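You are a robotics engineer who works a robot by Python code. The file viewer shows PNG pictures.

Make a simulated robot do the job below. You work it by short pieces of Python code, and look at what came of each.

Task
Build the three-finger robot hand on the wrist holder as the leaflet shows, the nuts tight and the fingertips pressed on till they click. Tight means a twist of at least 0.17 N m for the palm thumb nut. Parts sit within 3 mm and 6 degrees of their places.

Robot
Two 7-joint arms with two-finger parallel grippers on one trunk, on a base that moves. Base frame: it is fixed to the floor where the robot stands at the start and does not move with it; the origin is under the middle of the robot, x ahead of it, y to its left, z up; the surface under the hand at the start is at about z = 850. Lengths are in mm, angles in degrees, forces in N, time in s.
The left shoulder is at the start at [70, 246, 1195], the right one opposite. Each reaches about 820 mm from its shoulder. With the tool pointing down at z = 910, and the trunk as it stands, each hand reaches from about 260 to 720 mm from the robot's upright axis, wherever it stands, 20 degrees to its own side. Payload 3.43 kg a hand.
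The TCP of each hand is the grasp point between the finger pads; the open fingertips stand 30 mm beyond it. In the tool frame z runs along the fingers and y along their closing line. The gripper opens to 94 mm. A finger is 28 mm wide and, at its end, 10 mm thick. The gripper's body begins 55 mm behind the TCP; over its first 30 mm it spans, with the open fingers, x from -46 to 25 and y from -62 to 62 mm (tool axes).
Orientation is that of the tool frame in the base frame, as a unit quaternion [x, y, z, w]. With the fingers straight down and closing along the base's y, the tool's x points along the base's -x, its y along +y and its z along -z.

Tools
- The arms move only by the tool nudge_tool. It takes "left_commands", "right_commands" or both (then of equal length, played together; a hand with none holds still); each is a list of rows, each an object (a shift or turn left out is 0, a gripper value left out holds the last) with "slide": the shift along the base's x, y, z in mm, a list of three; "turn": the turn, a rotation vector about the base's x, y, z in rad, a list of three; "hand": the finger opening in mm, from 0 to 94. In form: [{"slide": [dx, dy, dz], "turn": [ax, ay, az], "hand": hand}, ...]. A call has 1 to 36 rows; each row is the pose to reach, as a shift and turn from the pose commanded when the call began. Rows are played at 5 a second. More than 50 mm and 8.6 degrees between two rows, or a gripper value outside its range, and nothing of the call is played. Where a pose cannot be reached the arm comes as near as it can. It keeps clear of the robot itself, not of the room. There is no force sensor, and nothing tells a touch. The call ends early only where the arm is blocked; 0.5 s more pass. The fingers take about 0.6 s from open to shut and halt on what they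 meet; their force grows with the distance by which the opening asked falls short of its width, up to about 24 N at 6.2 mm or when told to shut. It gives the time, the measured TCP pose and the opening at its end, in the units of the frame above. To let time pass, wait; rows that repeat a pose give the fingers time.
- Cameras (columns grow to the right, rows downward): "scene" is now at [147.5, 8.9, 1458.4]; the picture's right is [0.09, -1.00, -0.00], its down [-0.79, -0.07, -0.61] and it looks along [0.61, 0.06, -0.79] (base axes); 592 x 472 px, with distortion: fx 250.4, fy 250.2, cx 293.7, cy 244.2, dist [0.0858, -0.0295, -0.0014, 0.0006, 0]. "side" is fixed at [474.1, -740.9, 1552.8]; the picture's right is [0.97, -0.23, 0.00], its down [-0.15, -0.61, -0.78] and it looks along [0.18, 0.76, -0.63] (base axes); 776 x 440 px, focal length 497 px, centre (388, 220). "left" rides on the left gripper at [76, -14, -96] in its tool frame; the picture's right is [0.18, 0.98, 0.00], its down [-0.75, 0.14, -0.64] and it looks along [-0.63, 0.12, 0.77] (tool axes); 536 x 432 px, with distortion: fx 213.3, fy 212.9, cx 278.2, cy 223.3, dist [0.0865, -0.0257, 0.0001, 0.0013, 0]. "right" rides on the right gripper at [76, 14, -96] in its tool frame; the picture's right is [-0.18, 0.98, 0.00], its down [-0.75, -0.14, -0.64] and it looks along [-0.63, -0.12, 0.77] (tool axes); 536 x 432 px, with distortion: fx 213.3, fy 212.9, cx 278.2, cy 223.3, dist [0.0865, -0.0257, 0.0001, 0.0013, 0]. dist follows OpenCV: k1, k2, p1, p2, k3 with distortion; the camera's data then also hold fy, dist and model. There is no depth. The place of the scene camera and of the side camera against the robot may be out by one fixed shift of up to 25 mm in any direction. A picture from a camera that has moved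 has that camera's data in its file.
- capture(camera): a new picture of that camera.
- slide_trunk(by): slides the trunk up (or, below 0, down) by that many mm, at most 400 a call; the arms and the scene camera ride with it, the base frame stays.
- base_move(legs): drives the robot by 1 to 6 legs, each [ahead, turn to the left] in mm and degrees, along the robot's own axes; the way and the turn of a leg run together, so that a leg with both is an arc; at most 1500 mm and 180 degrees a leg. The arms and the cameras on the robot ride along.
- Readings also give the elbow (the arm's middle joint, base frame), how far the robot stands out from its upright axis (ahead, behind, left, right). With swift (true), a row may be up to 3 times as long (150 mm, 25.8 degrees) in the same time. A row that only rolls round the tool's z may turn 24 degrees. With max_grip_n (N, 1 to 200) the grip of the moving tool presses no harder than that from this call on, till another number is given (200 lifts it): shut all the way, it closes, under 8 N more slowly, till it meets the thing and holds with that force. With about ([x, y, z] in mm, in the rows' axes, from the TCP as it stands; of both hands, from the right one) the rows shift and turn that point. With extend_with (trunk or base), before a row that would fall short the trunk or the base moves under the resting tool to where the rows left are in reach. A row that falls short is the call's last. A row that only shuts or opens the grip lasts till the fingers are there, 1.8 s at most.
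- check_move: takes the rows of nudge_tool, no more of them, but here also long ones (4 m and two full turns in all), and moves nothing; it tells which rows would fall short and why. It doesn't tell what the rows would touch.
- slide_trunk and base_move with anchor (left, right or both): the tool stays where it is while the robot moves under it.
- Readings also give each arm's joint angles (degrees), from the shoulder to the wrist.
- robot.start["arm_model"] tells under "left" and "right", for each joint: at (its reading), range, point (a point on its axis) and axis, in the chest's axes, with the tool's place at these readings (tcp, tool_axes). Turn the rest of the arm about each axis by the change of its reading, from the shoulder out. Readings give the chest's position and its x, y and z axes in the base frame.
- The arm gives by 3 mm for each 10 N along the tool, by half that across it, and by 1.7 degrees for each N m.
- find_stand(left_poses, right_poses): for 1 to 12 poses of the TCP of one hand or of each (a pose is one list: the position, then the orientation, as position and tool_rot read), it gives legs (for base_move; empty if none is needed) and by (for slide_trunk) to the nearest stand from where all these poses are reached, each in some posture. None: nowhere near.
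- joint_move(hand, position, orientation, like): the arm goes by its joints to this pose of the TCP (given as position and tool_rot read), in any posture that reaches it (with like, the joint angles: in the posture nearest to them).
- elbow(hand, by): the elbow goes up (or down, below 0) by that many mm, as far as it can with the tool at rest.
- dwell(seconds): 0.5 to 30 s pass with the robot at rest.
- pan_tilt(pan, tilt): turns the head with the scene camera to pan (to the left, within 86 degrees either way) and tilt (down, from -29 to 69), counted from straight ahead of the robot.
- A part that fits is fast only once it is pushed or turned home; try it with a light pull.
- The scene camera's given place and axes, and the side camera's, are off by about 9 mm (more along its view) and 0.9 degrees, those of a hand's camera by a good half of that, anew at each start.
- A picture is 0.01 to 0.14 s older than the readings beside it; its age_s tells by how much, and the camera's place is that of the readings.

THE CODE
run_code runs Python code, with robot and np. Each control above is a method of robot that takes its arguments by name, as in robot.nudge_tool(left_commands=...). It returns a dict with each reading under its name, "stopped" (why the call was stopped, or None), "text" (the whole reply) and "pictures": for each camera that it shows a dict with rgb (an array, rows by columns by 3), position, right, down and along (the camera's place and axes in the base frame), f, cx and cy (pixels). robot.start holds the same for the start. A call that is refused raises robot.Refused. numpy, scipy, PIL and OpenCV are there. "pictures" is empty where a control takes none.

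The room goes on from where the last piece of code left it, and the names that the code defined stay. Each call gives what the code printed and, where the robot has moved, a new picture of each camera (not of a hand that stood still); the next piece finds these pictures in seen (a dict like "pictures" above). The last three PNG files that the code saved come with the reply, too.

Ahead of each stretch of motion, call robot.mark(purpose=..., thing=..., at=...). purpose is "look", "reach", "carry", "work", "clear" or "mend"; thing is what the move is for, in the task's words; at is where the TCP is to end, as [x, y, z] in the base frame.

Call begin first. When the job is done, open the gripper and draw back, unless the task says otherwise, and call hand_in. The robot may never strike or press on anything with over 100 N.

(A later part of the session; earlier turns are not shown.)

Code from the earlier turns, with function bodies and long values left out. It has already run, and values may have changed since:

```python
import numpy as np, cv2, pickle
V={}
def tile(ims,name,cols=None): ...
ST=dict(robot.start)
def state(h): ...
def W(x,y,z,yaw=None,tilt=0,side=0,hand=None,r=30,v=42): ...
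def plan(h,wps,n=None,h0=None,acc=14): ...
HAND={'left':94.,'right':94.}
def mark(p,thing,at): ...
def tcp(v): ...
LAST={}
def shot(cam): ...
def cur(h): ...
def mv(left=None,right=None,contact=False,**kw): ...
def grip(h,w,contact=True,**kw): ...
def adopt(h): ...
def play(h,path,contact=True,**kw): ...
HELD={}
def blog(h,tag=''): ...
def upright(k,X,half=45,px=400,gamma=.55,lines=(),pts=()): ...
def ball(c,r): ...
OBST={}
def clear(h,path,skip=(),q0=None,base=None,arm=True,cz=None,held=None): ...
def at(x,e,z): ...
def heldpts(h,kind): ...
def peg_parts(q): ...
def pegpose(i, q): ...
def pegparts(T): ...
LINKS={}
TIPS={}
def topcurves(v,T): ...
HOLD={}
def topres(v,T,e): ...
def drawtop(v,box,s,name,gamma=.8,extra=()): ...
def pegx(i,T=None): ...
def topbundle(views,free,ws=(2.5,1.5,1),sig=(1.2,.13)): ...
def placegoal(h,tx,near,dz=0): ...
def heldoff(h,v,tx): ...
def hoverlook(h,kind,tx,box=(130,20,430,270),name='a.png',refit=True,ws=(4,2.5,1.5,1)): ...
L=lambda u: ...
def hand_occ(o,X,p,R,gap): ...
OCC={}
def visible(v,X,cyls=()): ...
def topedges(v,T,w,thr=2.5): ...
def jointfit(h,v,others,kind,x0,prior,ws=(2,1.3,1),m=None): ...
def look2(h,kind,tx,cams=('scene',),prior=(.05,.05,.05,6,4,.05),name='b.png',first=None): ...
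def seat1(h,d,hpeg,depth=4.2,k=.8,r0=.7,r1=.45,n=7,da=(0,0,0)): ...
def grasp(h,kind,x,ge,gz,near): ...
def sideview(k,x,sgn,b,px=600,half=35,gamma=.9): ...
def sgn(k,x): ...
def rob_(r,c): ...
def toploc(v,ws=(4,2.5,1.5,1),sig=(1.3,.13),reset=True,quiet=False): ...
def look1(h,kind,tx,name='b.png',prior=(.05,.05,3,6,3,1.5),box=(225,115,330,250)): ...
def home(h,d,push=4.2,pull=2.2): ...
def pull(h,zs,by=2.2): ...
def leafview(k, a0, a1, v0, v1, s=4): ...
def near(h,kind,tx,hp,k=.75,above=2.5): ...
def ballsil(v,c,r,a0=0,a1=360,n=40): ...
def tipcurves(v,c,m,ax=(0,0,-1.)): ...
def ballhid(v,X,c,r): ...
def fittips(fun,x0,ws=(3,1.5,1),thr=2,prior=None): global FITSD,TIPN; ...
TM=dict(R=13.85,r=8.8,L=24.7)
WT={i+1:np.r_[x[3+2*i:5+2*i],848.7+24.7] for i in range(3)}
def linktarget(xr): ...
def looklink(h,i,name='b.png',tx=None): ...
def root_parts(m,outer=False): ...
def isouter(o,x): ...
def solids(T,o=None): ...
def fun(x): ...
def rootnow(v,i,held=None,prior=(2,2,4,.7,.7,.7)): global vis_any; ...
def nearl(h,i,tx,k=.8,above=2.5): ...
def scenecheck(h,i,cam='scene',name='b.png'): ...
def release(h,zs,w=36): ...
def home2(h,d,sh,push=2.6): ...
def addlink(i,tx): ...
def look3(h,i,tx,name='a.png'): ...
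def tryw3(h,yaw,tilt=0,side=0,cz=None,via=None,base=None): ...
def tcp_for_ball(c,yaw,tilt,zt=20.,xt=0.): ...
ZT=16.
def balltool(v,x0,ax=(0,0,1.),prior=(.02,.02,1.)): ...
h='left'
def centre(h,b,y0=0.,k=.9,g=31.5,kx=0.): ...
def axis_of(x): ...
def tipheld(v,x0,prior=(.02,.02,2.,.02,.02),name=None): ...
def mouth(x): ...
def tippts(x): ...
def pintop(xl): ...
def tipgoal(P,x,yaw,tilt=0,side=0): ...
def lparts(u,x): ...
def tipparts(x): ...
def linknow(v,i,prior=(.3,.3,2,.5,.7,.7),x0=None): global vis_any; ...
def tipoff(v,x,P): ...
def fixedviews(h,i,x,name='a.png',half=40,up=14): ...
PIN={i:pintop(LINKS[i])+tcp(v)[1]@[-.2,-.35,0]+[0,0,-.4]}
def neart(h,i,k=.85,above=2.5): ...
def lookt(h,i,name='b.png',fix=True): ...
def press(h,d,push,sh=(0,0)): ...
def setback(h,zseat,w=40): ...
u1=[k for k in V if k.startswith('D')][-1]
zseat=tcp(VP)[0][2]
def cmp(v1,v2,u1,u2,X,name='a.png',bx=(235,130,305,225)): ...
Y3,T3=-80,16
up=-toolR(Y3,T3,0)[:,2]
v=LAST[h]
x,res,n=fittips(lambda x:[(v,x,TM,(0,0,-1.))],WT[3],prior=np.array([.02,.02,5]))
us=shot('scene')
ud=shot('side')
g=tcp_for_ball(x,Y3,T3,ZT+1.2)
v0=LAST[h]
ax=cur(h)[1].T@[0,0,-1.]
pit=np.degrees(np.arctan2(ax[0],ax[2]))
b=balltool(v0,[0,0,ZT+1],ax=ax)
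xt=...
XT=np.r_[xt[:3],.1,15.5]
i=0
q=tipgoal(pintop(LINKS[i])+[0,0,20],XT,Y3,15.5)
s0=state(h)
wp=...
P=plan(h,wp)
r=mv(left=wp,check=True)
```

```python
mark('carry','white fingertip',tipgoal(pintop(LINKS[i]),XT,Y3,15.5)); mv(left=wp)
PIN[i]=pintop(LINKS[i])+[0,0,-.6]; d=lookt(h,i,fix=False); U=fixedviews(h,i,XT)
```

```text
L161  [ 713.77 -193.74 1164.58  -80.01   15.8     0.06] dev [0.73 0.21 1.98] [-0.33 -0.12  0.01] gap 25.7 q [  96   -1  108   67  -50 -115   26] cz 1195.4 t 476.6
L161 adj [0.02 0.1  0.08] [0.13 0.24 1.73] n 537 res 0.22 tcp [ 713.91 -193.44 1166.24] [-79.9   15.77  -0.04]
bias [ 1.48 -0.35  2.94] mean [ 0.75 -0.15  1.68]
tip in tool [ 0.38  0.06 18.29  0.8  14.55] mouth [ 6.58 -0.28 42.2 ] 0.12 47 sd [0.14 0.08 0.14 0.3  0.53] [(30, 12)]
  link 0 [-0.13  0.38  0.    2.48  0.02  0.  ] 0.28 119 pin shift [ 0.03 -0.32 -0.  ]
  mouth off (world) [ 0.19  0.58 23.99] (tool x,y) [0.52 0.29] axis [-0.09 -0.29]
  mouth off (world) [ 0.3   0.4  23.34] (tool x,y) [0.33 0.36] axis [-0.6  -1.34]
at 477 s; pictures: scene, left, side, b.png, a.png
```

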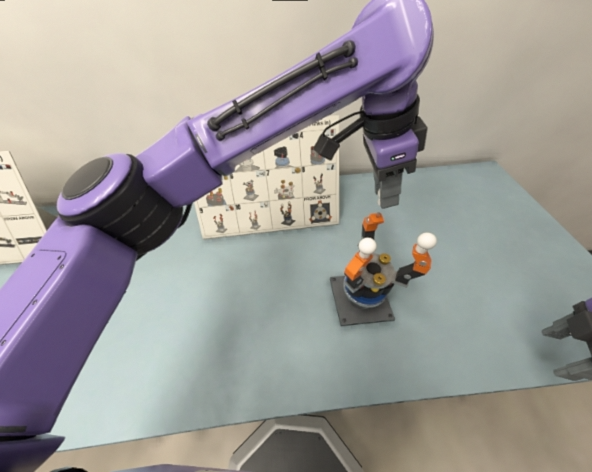

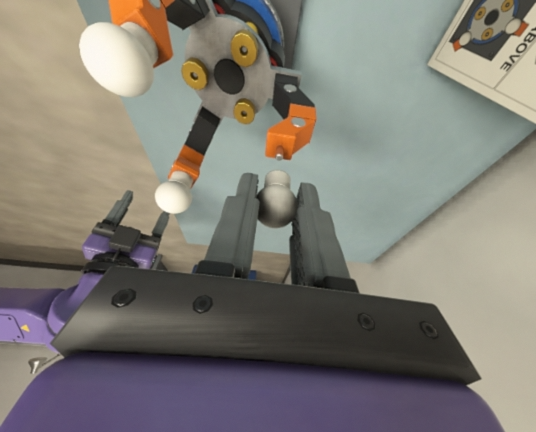

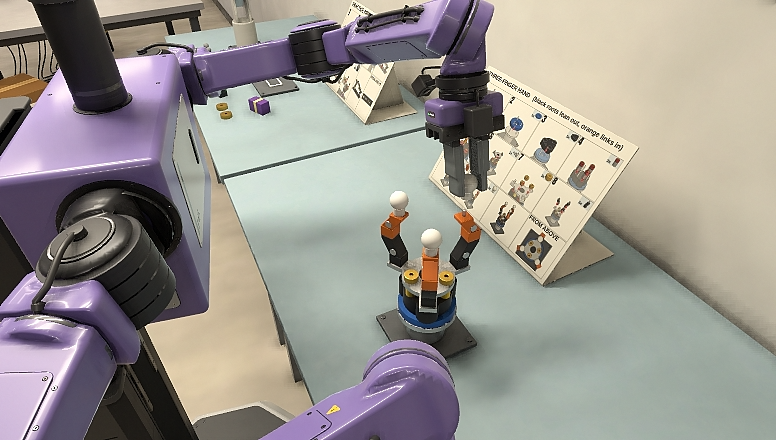

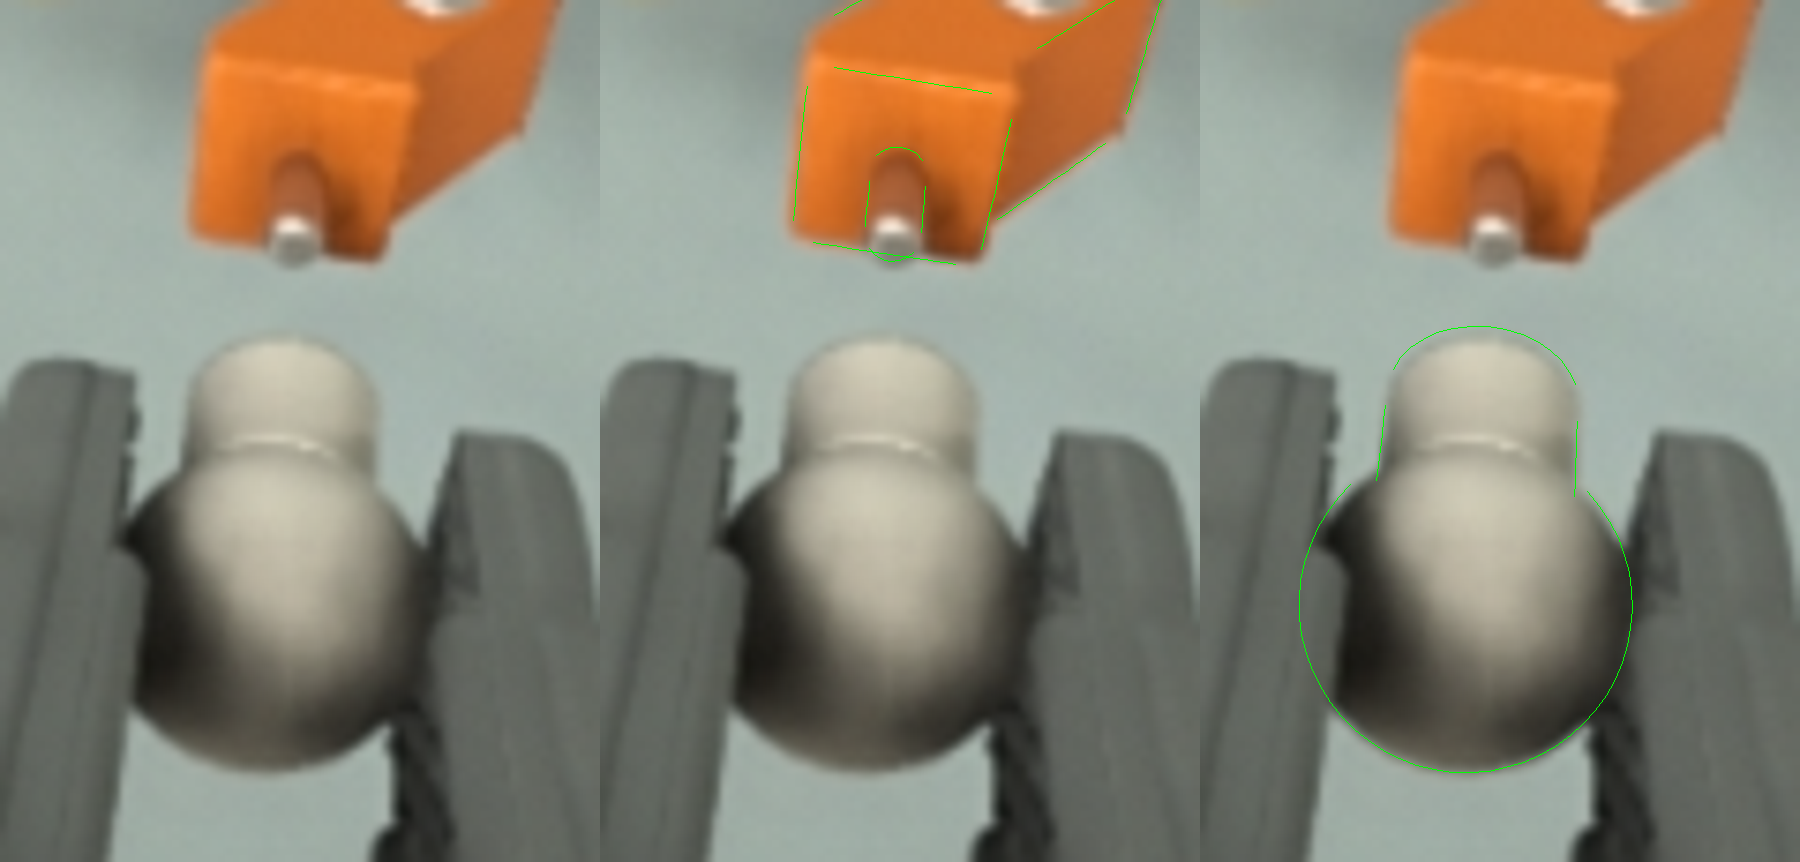

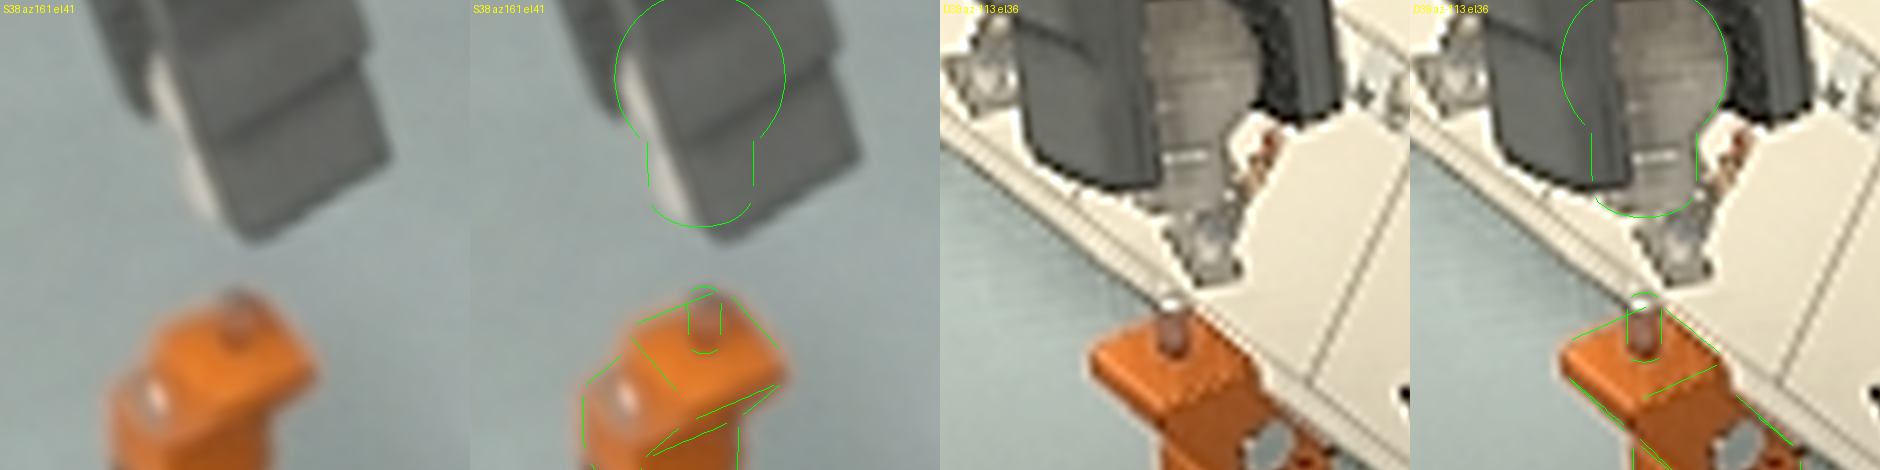

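```python
XT=np.array([.4,-.05,18.25,.3,15.3]); PIN[i]=pintop(LINKS[i])+[0.03,-.3,-.6]
neart(h,i,k=.85); d=lookt(h,i)
```

```text
adopted [ 713.91 -193.44 1166.24  -79.9    15.77   -0.04]
L162  [ 713.62 -194.07 1144.77  -79.9    15.77   -0.04] dev [-0.54  0.34 -3.03] [-0.05 -0.02 -0.12] gap 25.7 q [  94    0  108   69  -53 -113   26] cz 1195.3 t 477.7
L162 adj [0.03 0.04 0.13] [0.13 0.01 1.37] n 509 res 0.22 tcp [ 713.38 -193.61 1143.03] [-79.89  15.78  -0.07]
bias [1.23 0.11 1.21] mean [ 0.78 -0.13  1.65]
tip in tool [ 0.32  0.11 18.34  0.38 12.25] mouth [ 5.56 -0.06 42.47] 0.15 56 sd [0.14 0.07 0.14 0.29 0.39] [(30, 21)]
  link 0 [-0.19  0.75  0.    0.49  1.37  0.01] 0.12 98 pin shift [-0.15 -0.77 -0.1 ]
  mouth off (world) [-0.21  0.56  0.77] (tool x,y) [ 0.57 -0.11] axis [-0.27 -0.54]
  mouth off (world) [ 0.33 -0.34  0.25] (tool x,y) [-0.38  0.27] axis [ 0.18 -3.55]
at 478 s; pictures: scene, left, side, b.png, a.png
```

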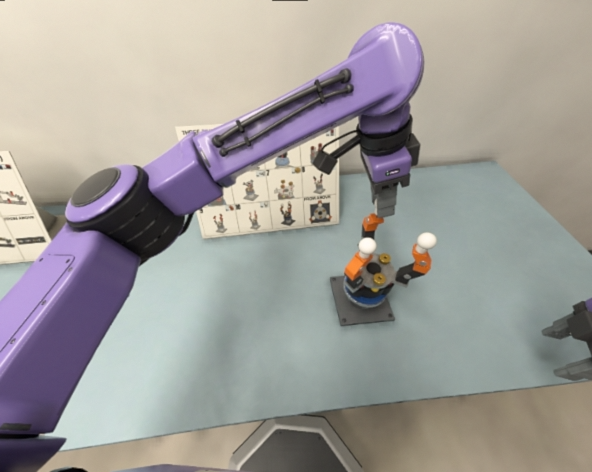

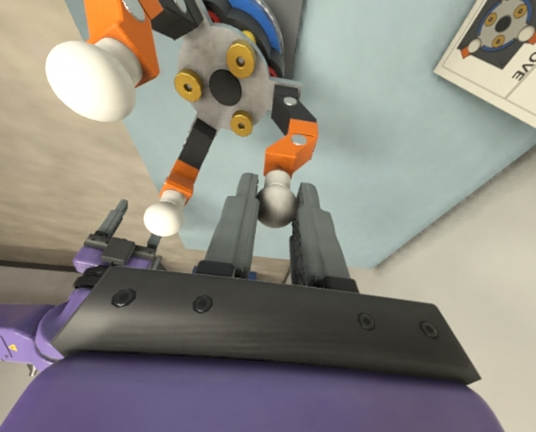

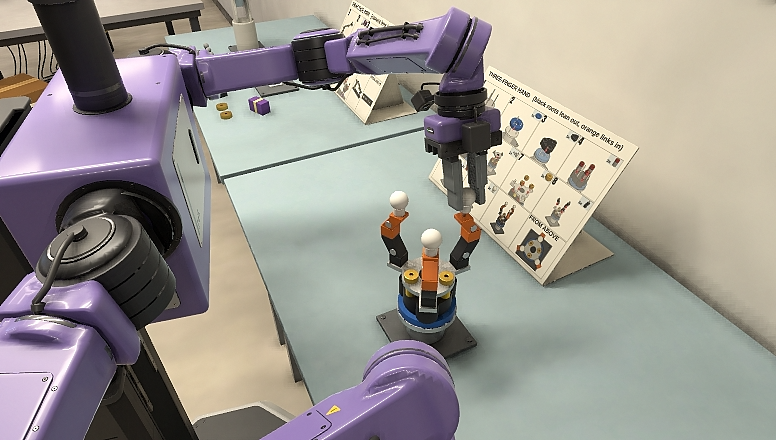

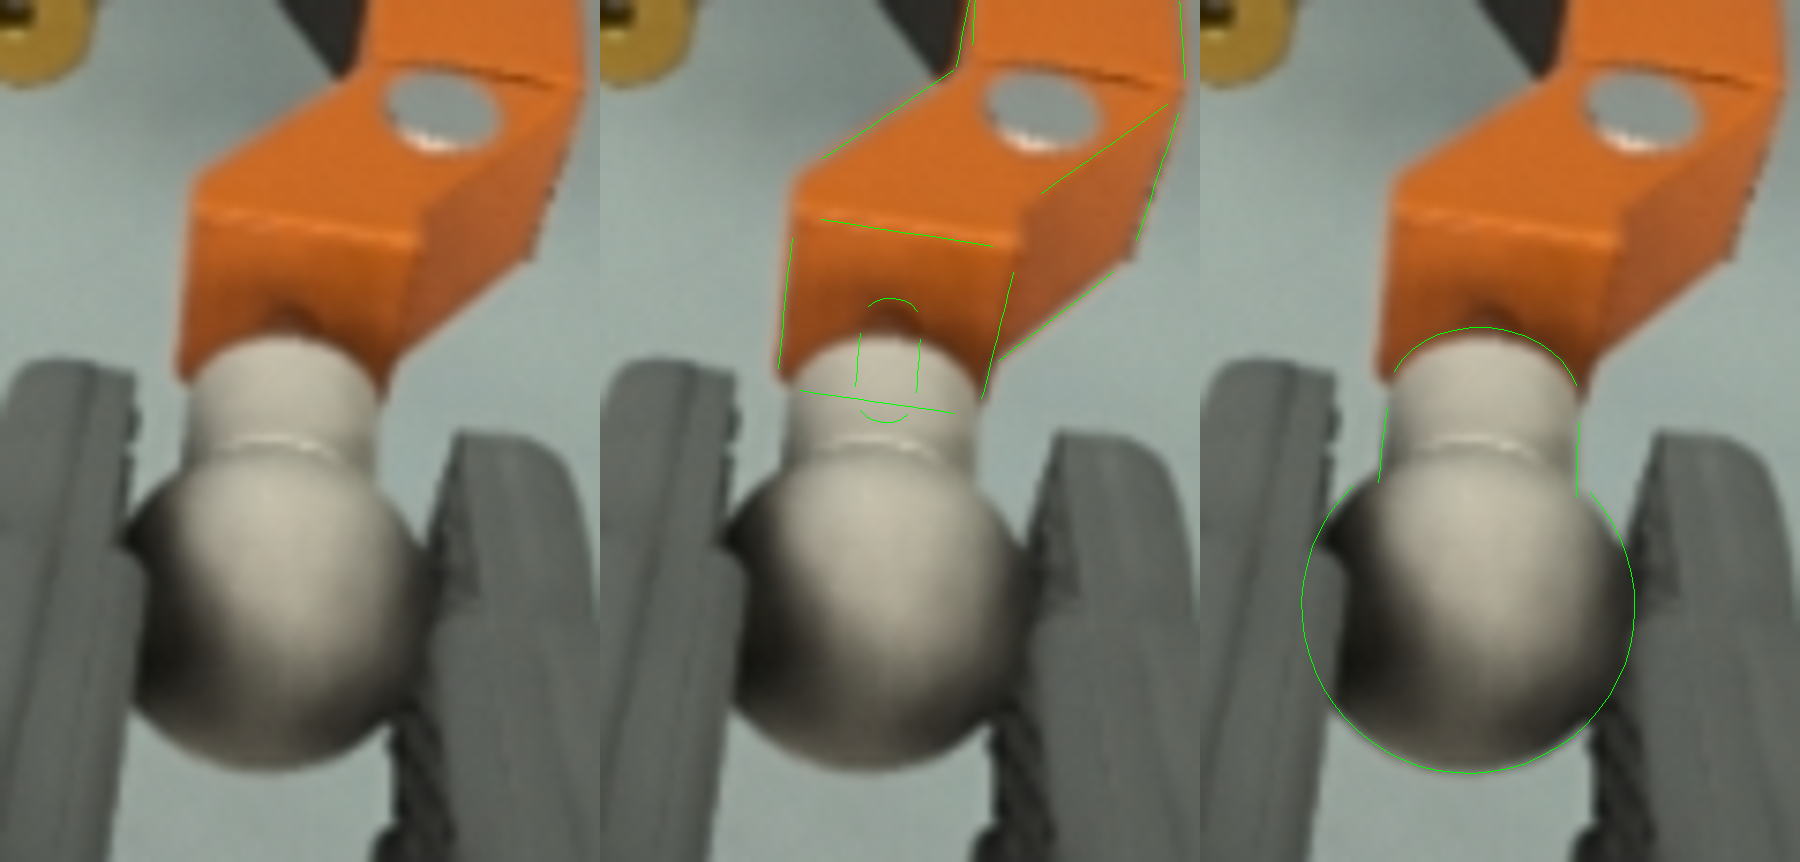

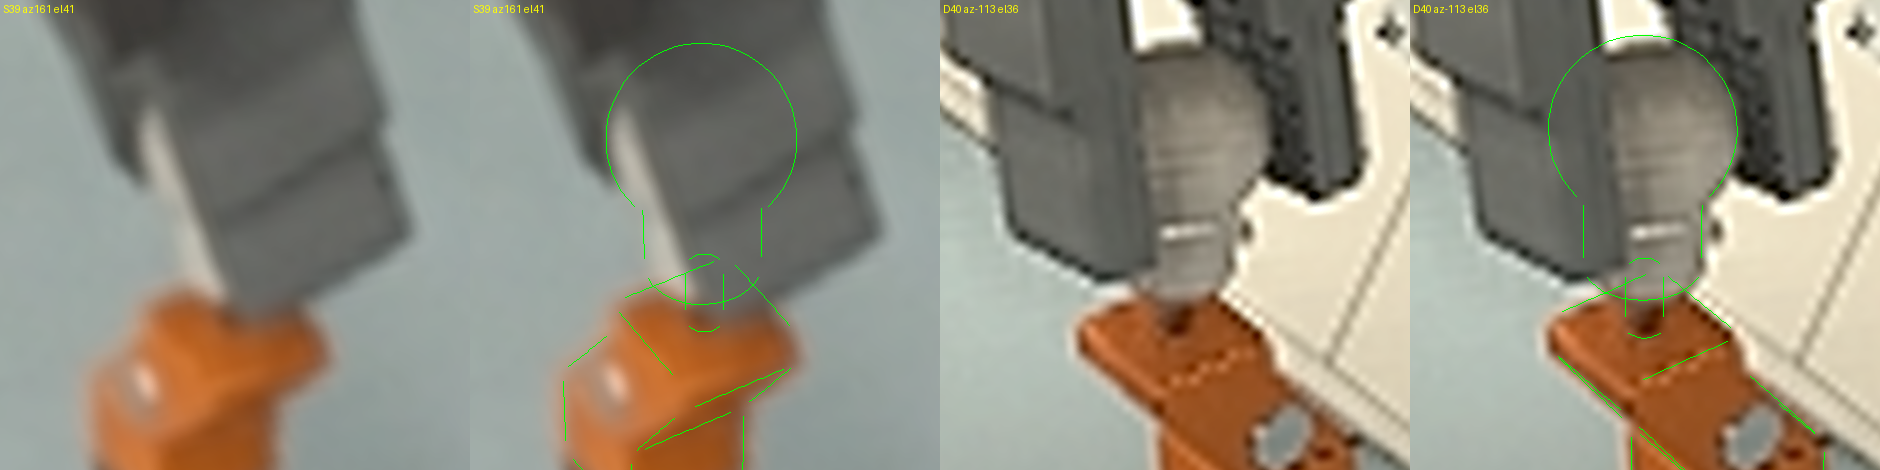

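```python
v=LAST[h]; Rv=tcp(v)[1]; ex=Rv[:,0]*[1,1,0]; ex/=np.linalg.norm(ex); dd=.2*ex+.05*Rv[:,1]; dd[2]=0.7
mark('work','white fingertip',tipgoal(PIN[i]-[0,0,12],XT,Y3,15.5))
adopt(h); seat1(h,dd,0,depth=3.8,k=1,r0=.6,r1=.4)
d=lookt(h,i)
```

```text
adopted [ 713.38 -193.61 1143.03  -79.89   15.78   -0.07]
L163  [ 713.36 -193.82 1138.53  -79.89   15.78   -0.07] dev [-1.63 -0.7  -1.17] [-0.1  -0.13 -0.13] gap 25.7 q [  93    0  108   70  -53 -113   25] cz 1195.3 t 480.0
L163 adj [0.07 0.04 0.12] [0.82 1.2  0.66] n 510 res 0.22 tcp [ 712.7  -193.17 1137.88] [-79.92  15.83   0.02]
bias [0.57 0.76 0.55] mean [ 0.77 -0.09  1.59]
tip in tool [ 0.33 -0.03 18.36 -0.28 12.38] mouth [ 5.63  0.09 42.48] 0.14 53 sd [0.14 0.08 0.14 0.32 0.4 ] [(28, 20)]
  link 0 [-0.14  0.22  0.    1.38  0.01  0.01] 0.26 90 pin shift [-0.04 -0.17  0.  ]
  mouth off (world) [-0.83  0.98 -4.38] (tool x,y) [ 1.07 -0.64] axis [-0.18 -0.57]
  mouth off (world) [-0.26 -0.43 -5.03] (tool x,y) [-0.37 -0.34] axis [ 0.9  -3.33]
at 480 s; pictures: scene, left, side, b.png, a.png
```

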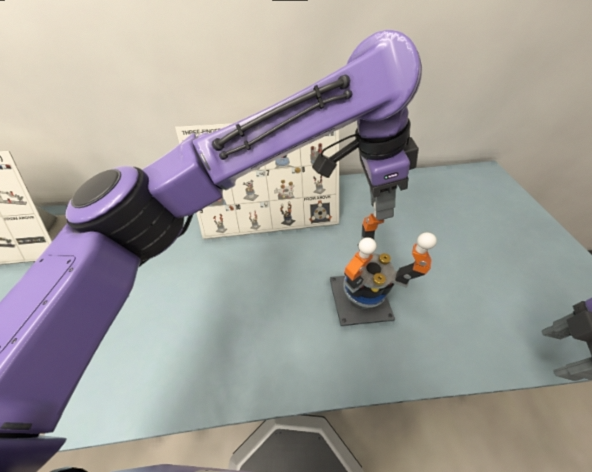

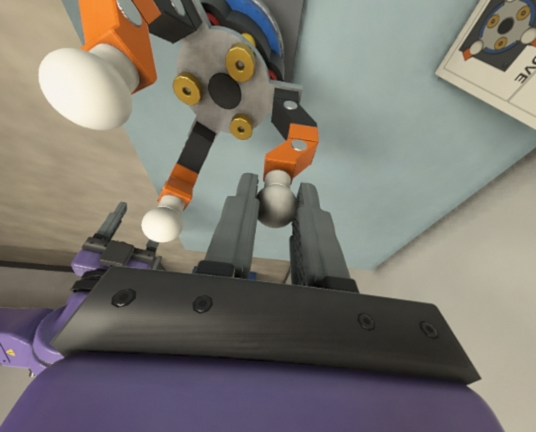

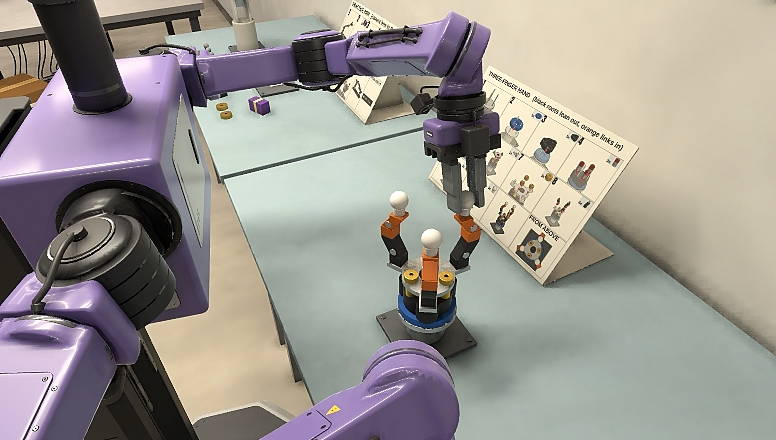

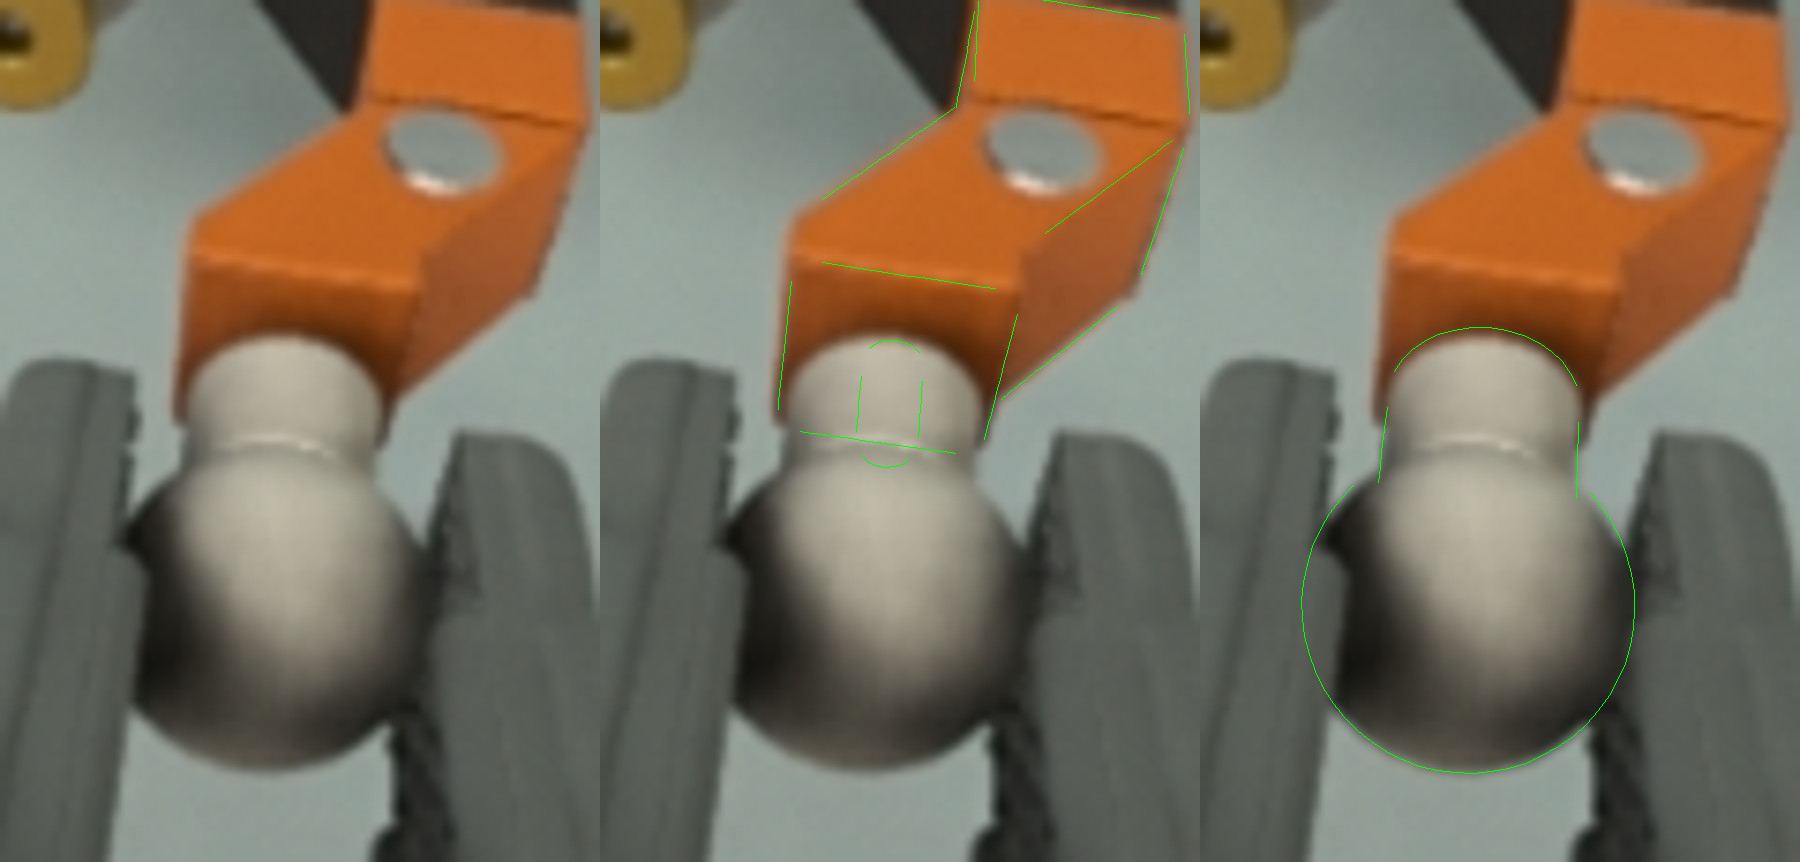

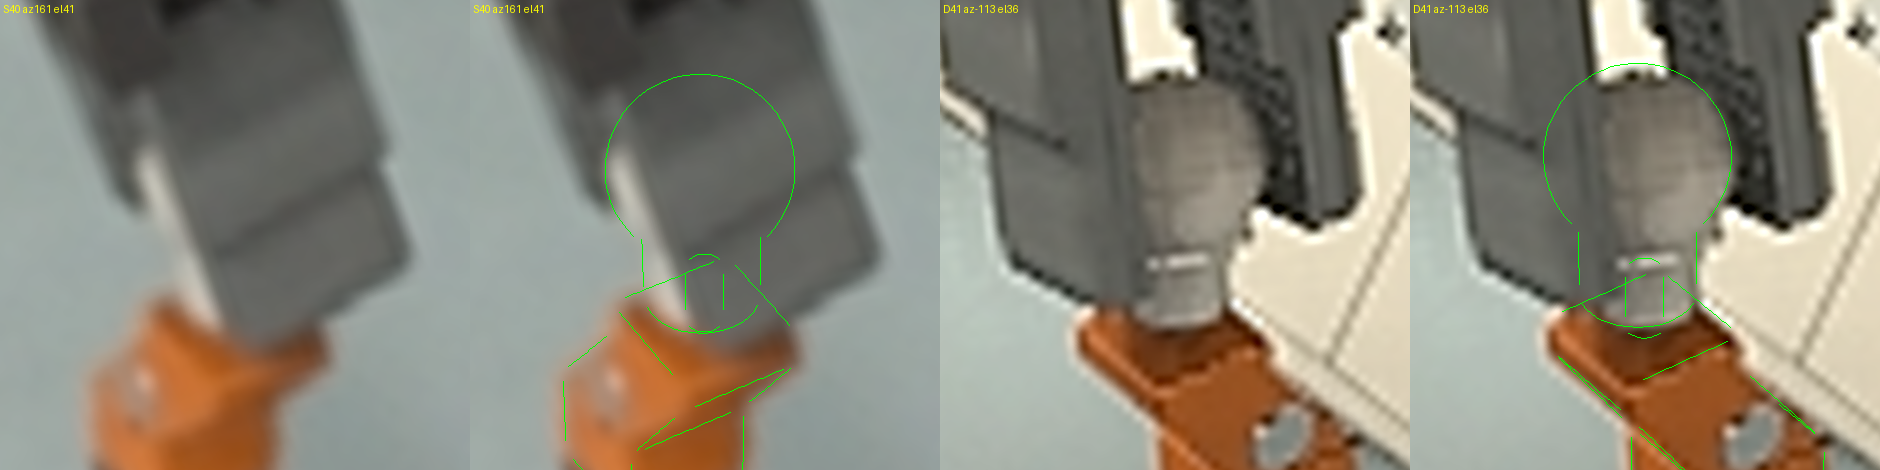

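```python
s0=state(h); a=list(s0[3:]); zs=s0[2]-8.4; ey=Rv[:,1]; rows=[]
for z,sx in((s0[2]-2.8,.2),(s0[2]-5.6,.35),(zs,.4),(zs-2.3,.8),(zs-4.6,1.2),(zs-6.9,1.6)): rows.append([*(s0[:2]-sx*ex[:2]+.4*ey[:2]),z,*a,0])
play(h,rows); d=lookt(h,i); print('mouth z',(tcp(LAST[h])[0]+tcp(LAST[h])[1]@mouth(XT))[2]); VP=LAST[h]; u1=[k for k in V if k.startswith('D')][-1]; print(u1); SP=s0.copy()
```

```text
L164  [ 714.04 -195.32 1123.23  -79.89   15.78   -0.07] dev [-1.73 -0.04  6.38] [ 0.03 -0.32 -0.1 ] gap 25.7 q [  93    0  107   69  -54 -111   24] cz 1195.0 t 481.6
L164 adj [-0.02  0.02  0.21] [0.43 0.65 1.44] n 508 res 0.23 tcp [ 713.07 -194.61 1131.07] [-79.86  15.82   0.25]
bias [0.27 0.82 9.05] mean [ 0.74 -0.04  1.97]
tip in tool [ 0.24 -0.1  18.36 -0.46 12.72] mouth [ 5.68  0.1  42.45] 0.14 53 sd [0.14 0.08 0.14 0.31 0.4 ] [(28, 20)]
  link 0 [0.04 0.07 0.   2.34 0.02 0.01] 0.34 85 pin shift [ 0.2  -0.59  0.  ]
  mouth off (world) [ -0.28  -0.43 -11.19] (tool x,y) [-0.36 -0.35] axis [ 0.04 -0.53]
  mouth off (world) [  0.05  -1.37 -11.81] (tool x,y) [-1.3  -0.19] axis [ 1.23 -2.93]
mouth z 1088.7069816870735
D42
at 482 s; pictures: scene, left, side, b.png, a.png
```

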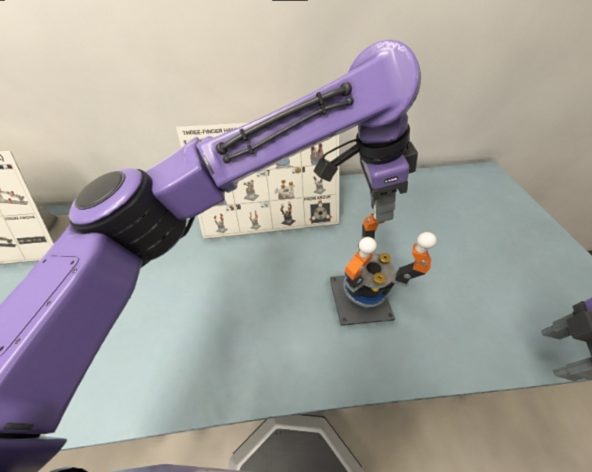

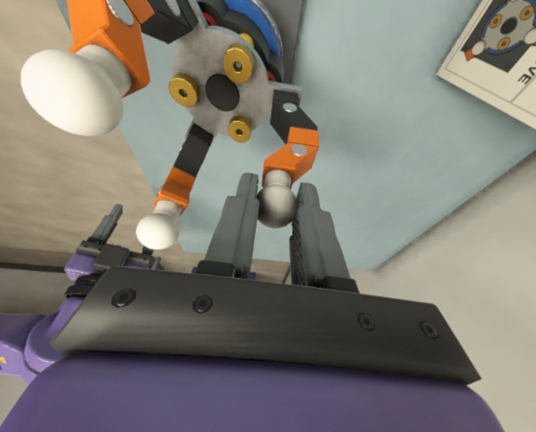

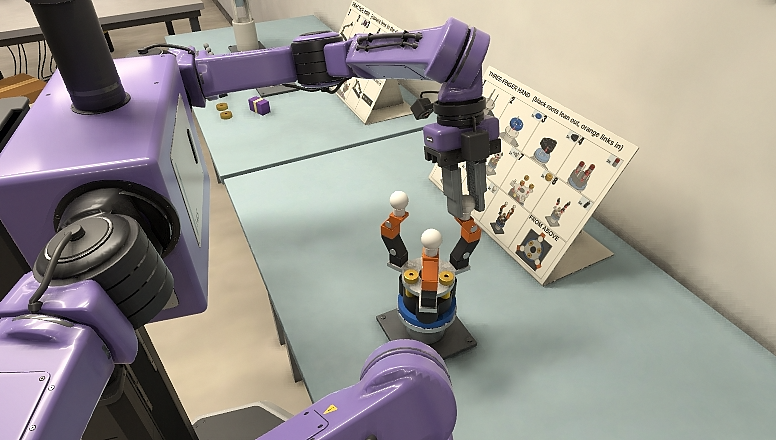

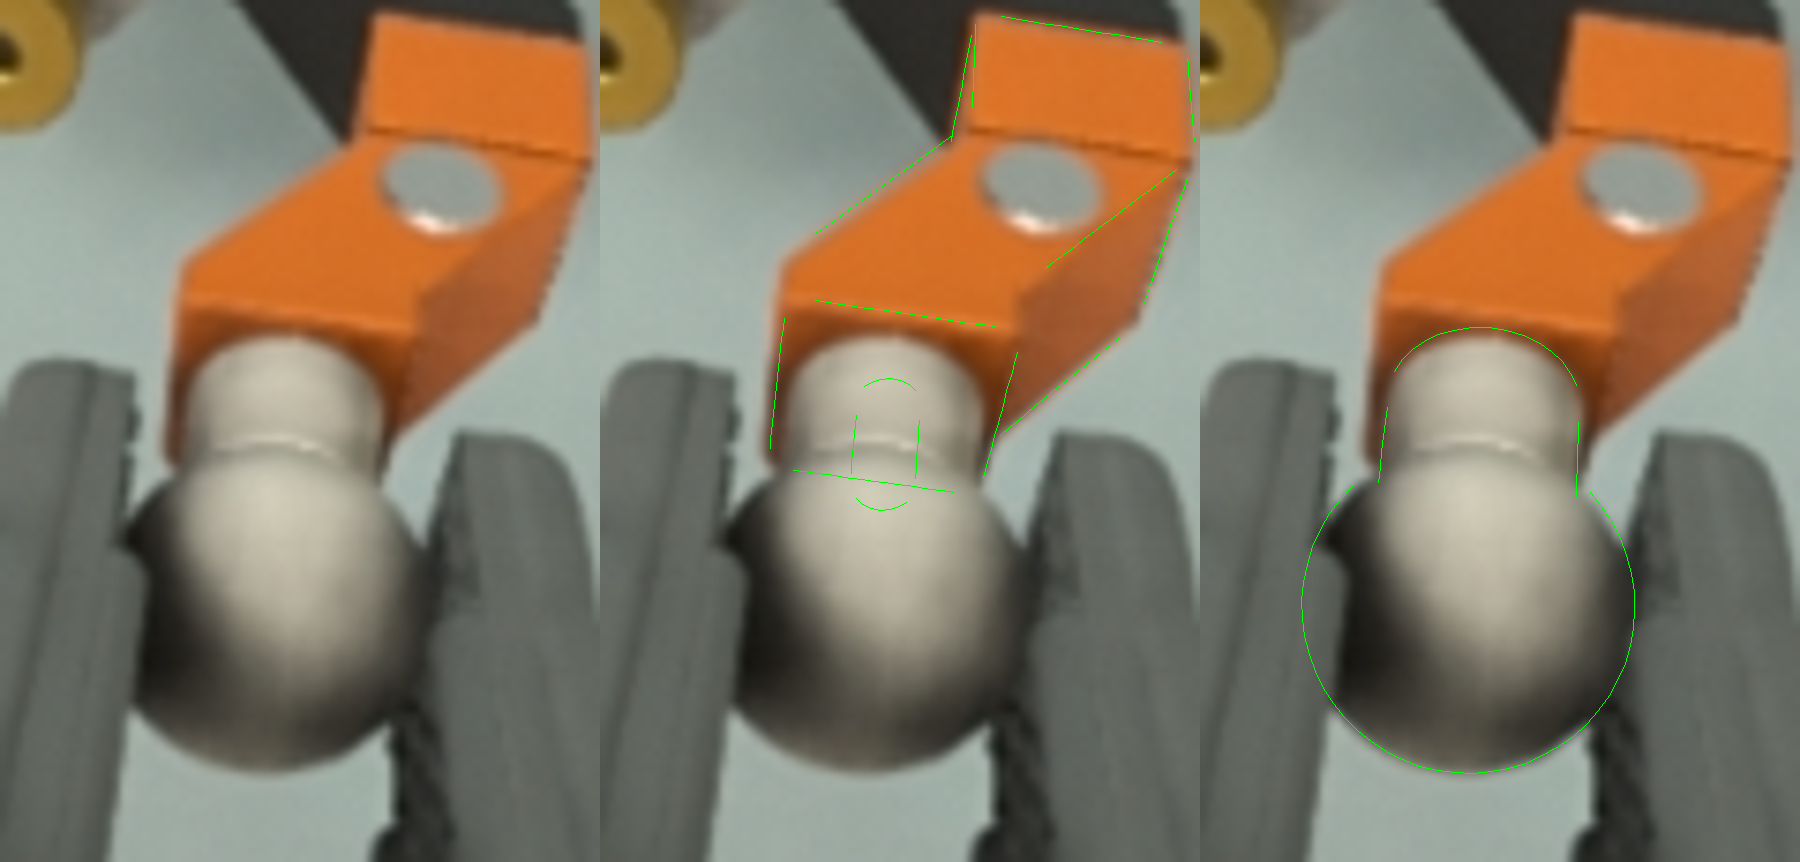

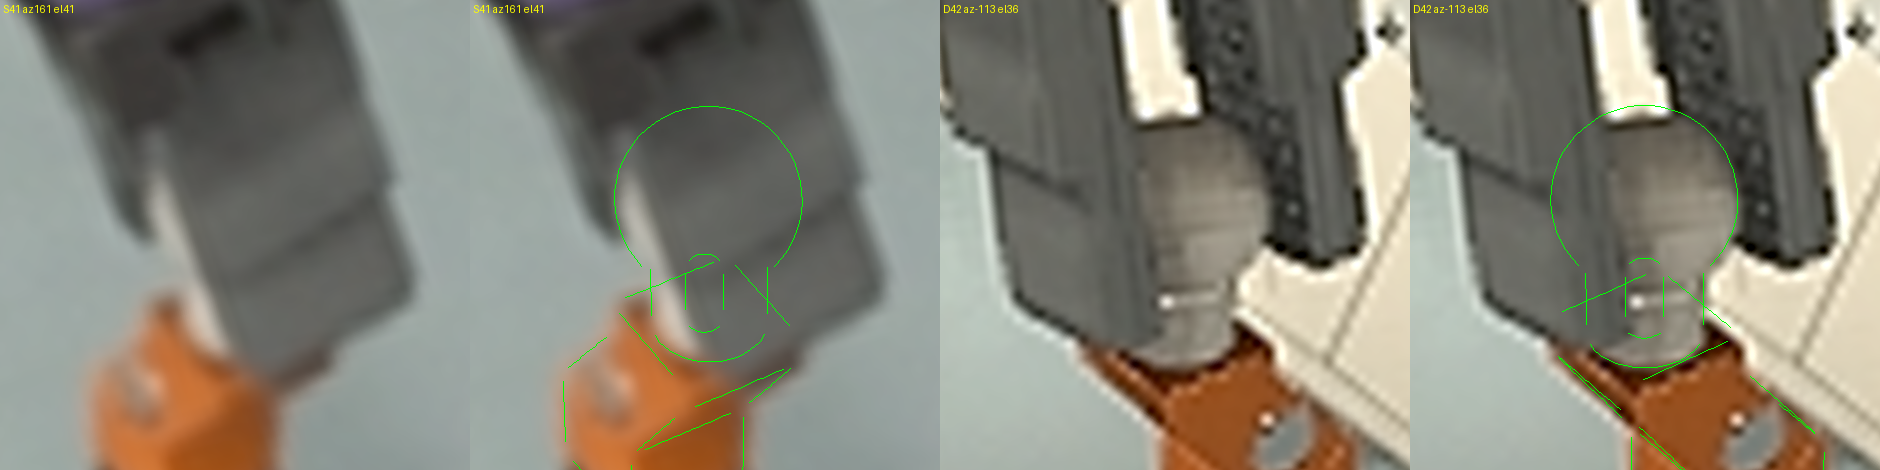

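```python
s0=state(h); a=list(s0[3:]); zseat=tcp(VP)[0][2]; c0=SP[:2]-.4*ex[:2]+.4*ey[:2]
mark('work','white fingertip',[*c0,zseat+3.5])
play(h,[[*(c0+(s0[:2]-c0)*f),z,*a,0] for z,f in((zseat-4,.5),(zseat,0),(zseat+3.3,0))]); v=LAST[h]; HOLD[v]=tipparts(XT); HELD[v]=[]; toploc(v); blog(h); xt=tipheld(v,XT)
u2=shot('side'); V[u2]['adj']=V[u1]['adj'].copy(); cmp(VP,v,u1,u2,LINKS[i][:3]+[-8,0,25],'c.png',bx=(255,110,325,205))
```

```text
L165  [ 713.83 -194.14 1134.37  -79.89   15.78   -0.07] dev [-1.02 -0.35 -0.35] [ 0.22  0.13 -0.13] gap 25.7 q [  93    0  107   69  -53 -112   25] cz 1195.9 t 482.6
L165 adj [0.04 0.04 0.19] [ 0.51  0.58 -0.2 ] n 499 res 0.23 tcp [ 713.58 -193.75 1133.74] [-79.79  15.5   -0.19]
bias [0.99 0.5  0.58] mean [ 0.76 -0.01  1.9 ]
tip in tool [ 0.18 -0.08 18.38 -0.3  12.71] mouth [ 5.61  0.05 42.48] 0.13 52 sd [0.14 0.08 0.14 0.31 0.4 ] [(27, 20)]
at 483 s; pictures: scene, side, c.png
```

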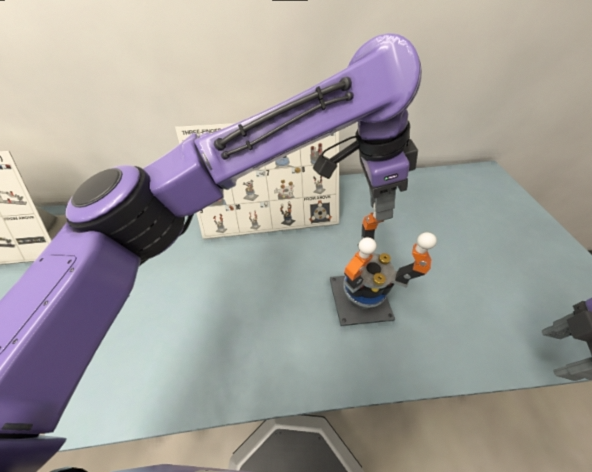

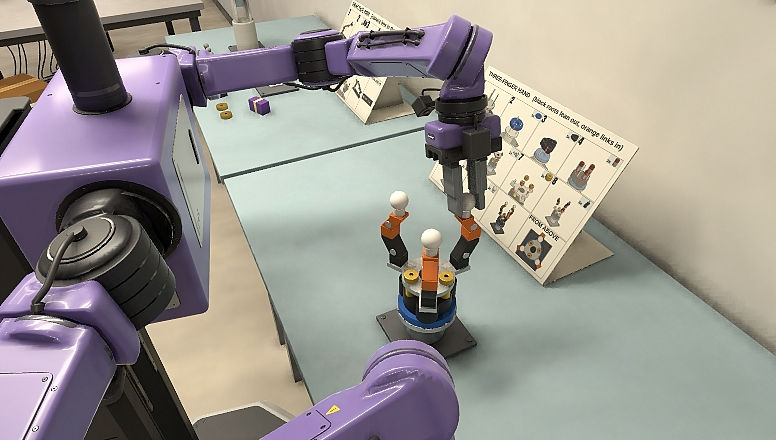

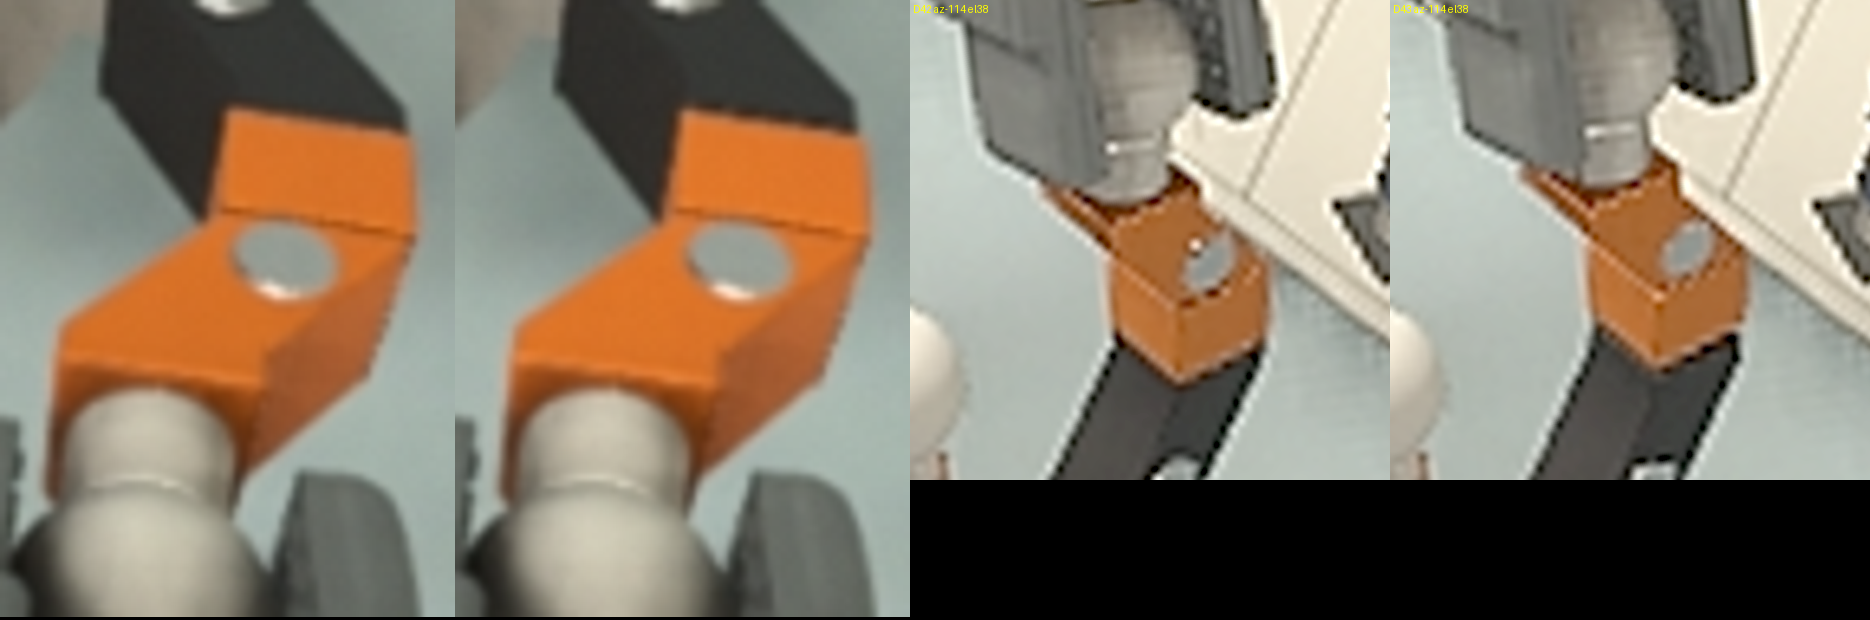

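```python
setback(h,zseat-.2); v=LAST[h]; HOLD[v]=tipparts(XT); HELD[v]=[]; toploc(v); blog(h); print('seat z before',zseat,'now',tcp(v)[0][2])
u3=shot('side'); V[u3]['adj']=V[u1]['adj'].copy(); cmp(VP,v,u1,u3,LINKS[i][:3]+[-8,0,25],'a.png',bx=(255,110,325,205))
TIPS[i]=at(LINKS[i],16.1,45.6+24.7); OBST['T%d'%i]=ball(TIPS[i],14)
s0=state(h); up=-cur(h)[1][:,2]
wp=[W(*(s0[:3]+up*62),*s0[3:],hand=48,r=22,v=28),W(660,40,1185,-70,10,hand=70,v=40)]
HAND[h]=42; P=plan(h,wp); clear(h,P); HAND[h]=0; r=mv(left=wp,check=True); print(r['text'][:200],len(P))
```

```text
L166  [ 713.83 -194.14 1128.67  -79.89   15.78   -0.07] dev [-0.66 -0.1   2.37] [ 0.04 -0.1  -0.03] gap 25.7 q [  91    0  108   70  -55 -112   25] cz 1201.2 t 483.5
L166 adj [0.04 0.01 0.11] [-0.    0.15  0.09] n 502 res 0.23 tcp [ 713.34 -193.98 1131.06] [-79.83  15.72   0.04]
bias [0.74 0.27 3.59] mean [ 0.76 -0.    1.98]
seat z before 1131.0733978346557 now 1131.0604351609145
{'R0': (45.8, 0), 'L1': (52.8, 0), 'L0': (18.4, 0), 'L2': (54.4, 0), 'T1': (44.4, 0), 'T2': (49.3, 0), 'T0': (7.2, 0)}
q end [  99.   41.  108.  104.  -32. -126.   39.    0.] max ik err 0.0
10 rows; every row is in reach
every row is in reach 10
at 484 s; pictures: scene, side, a.png
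```

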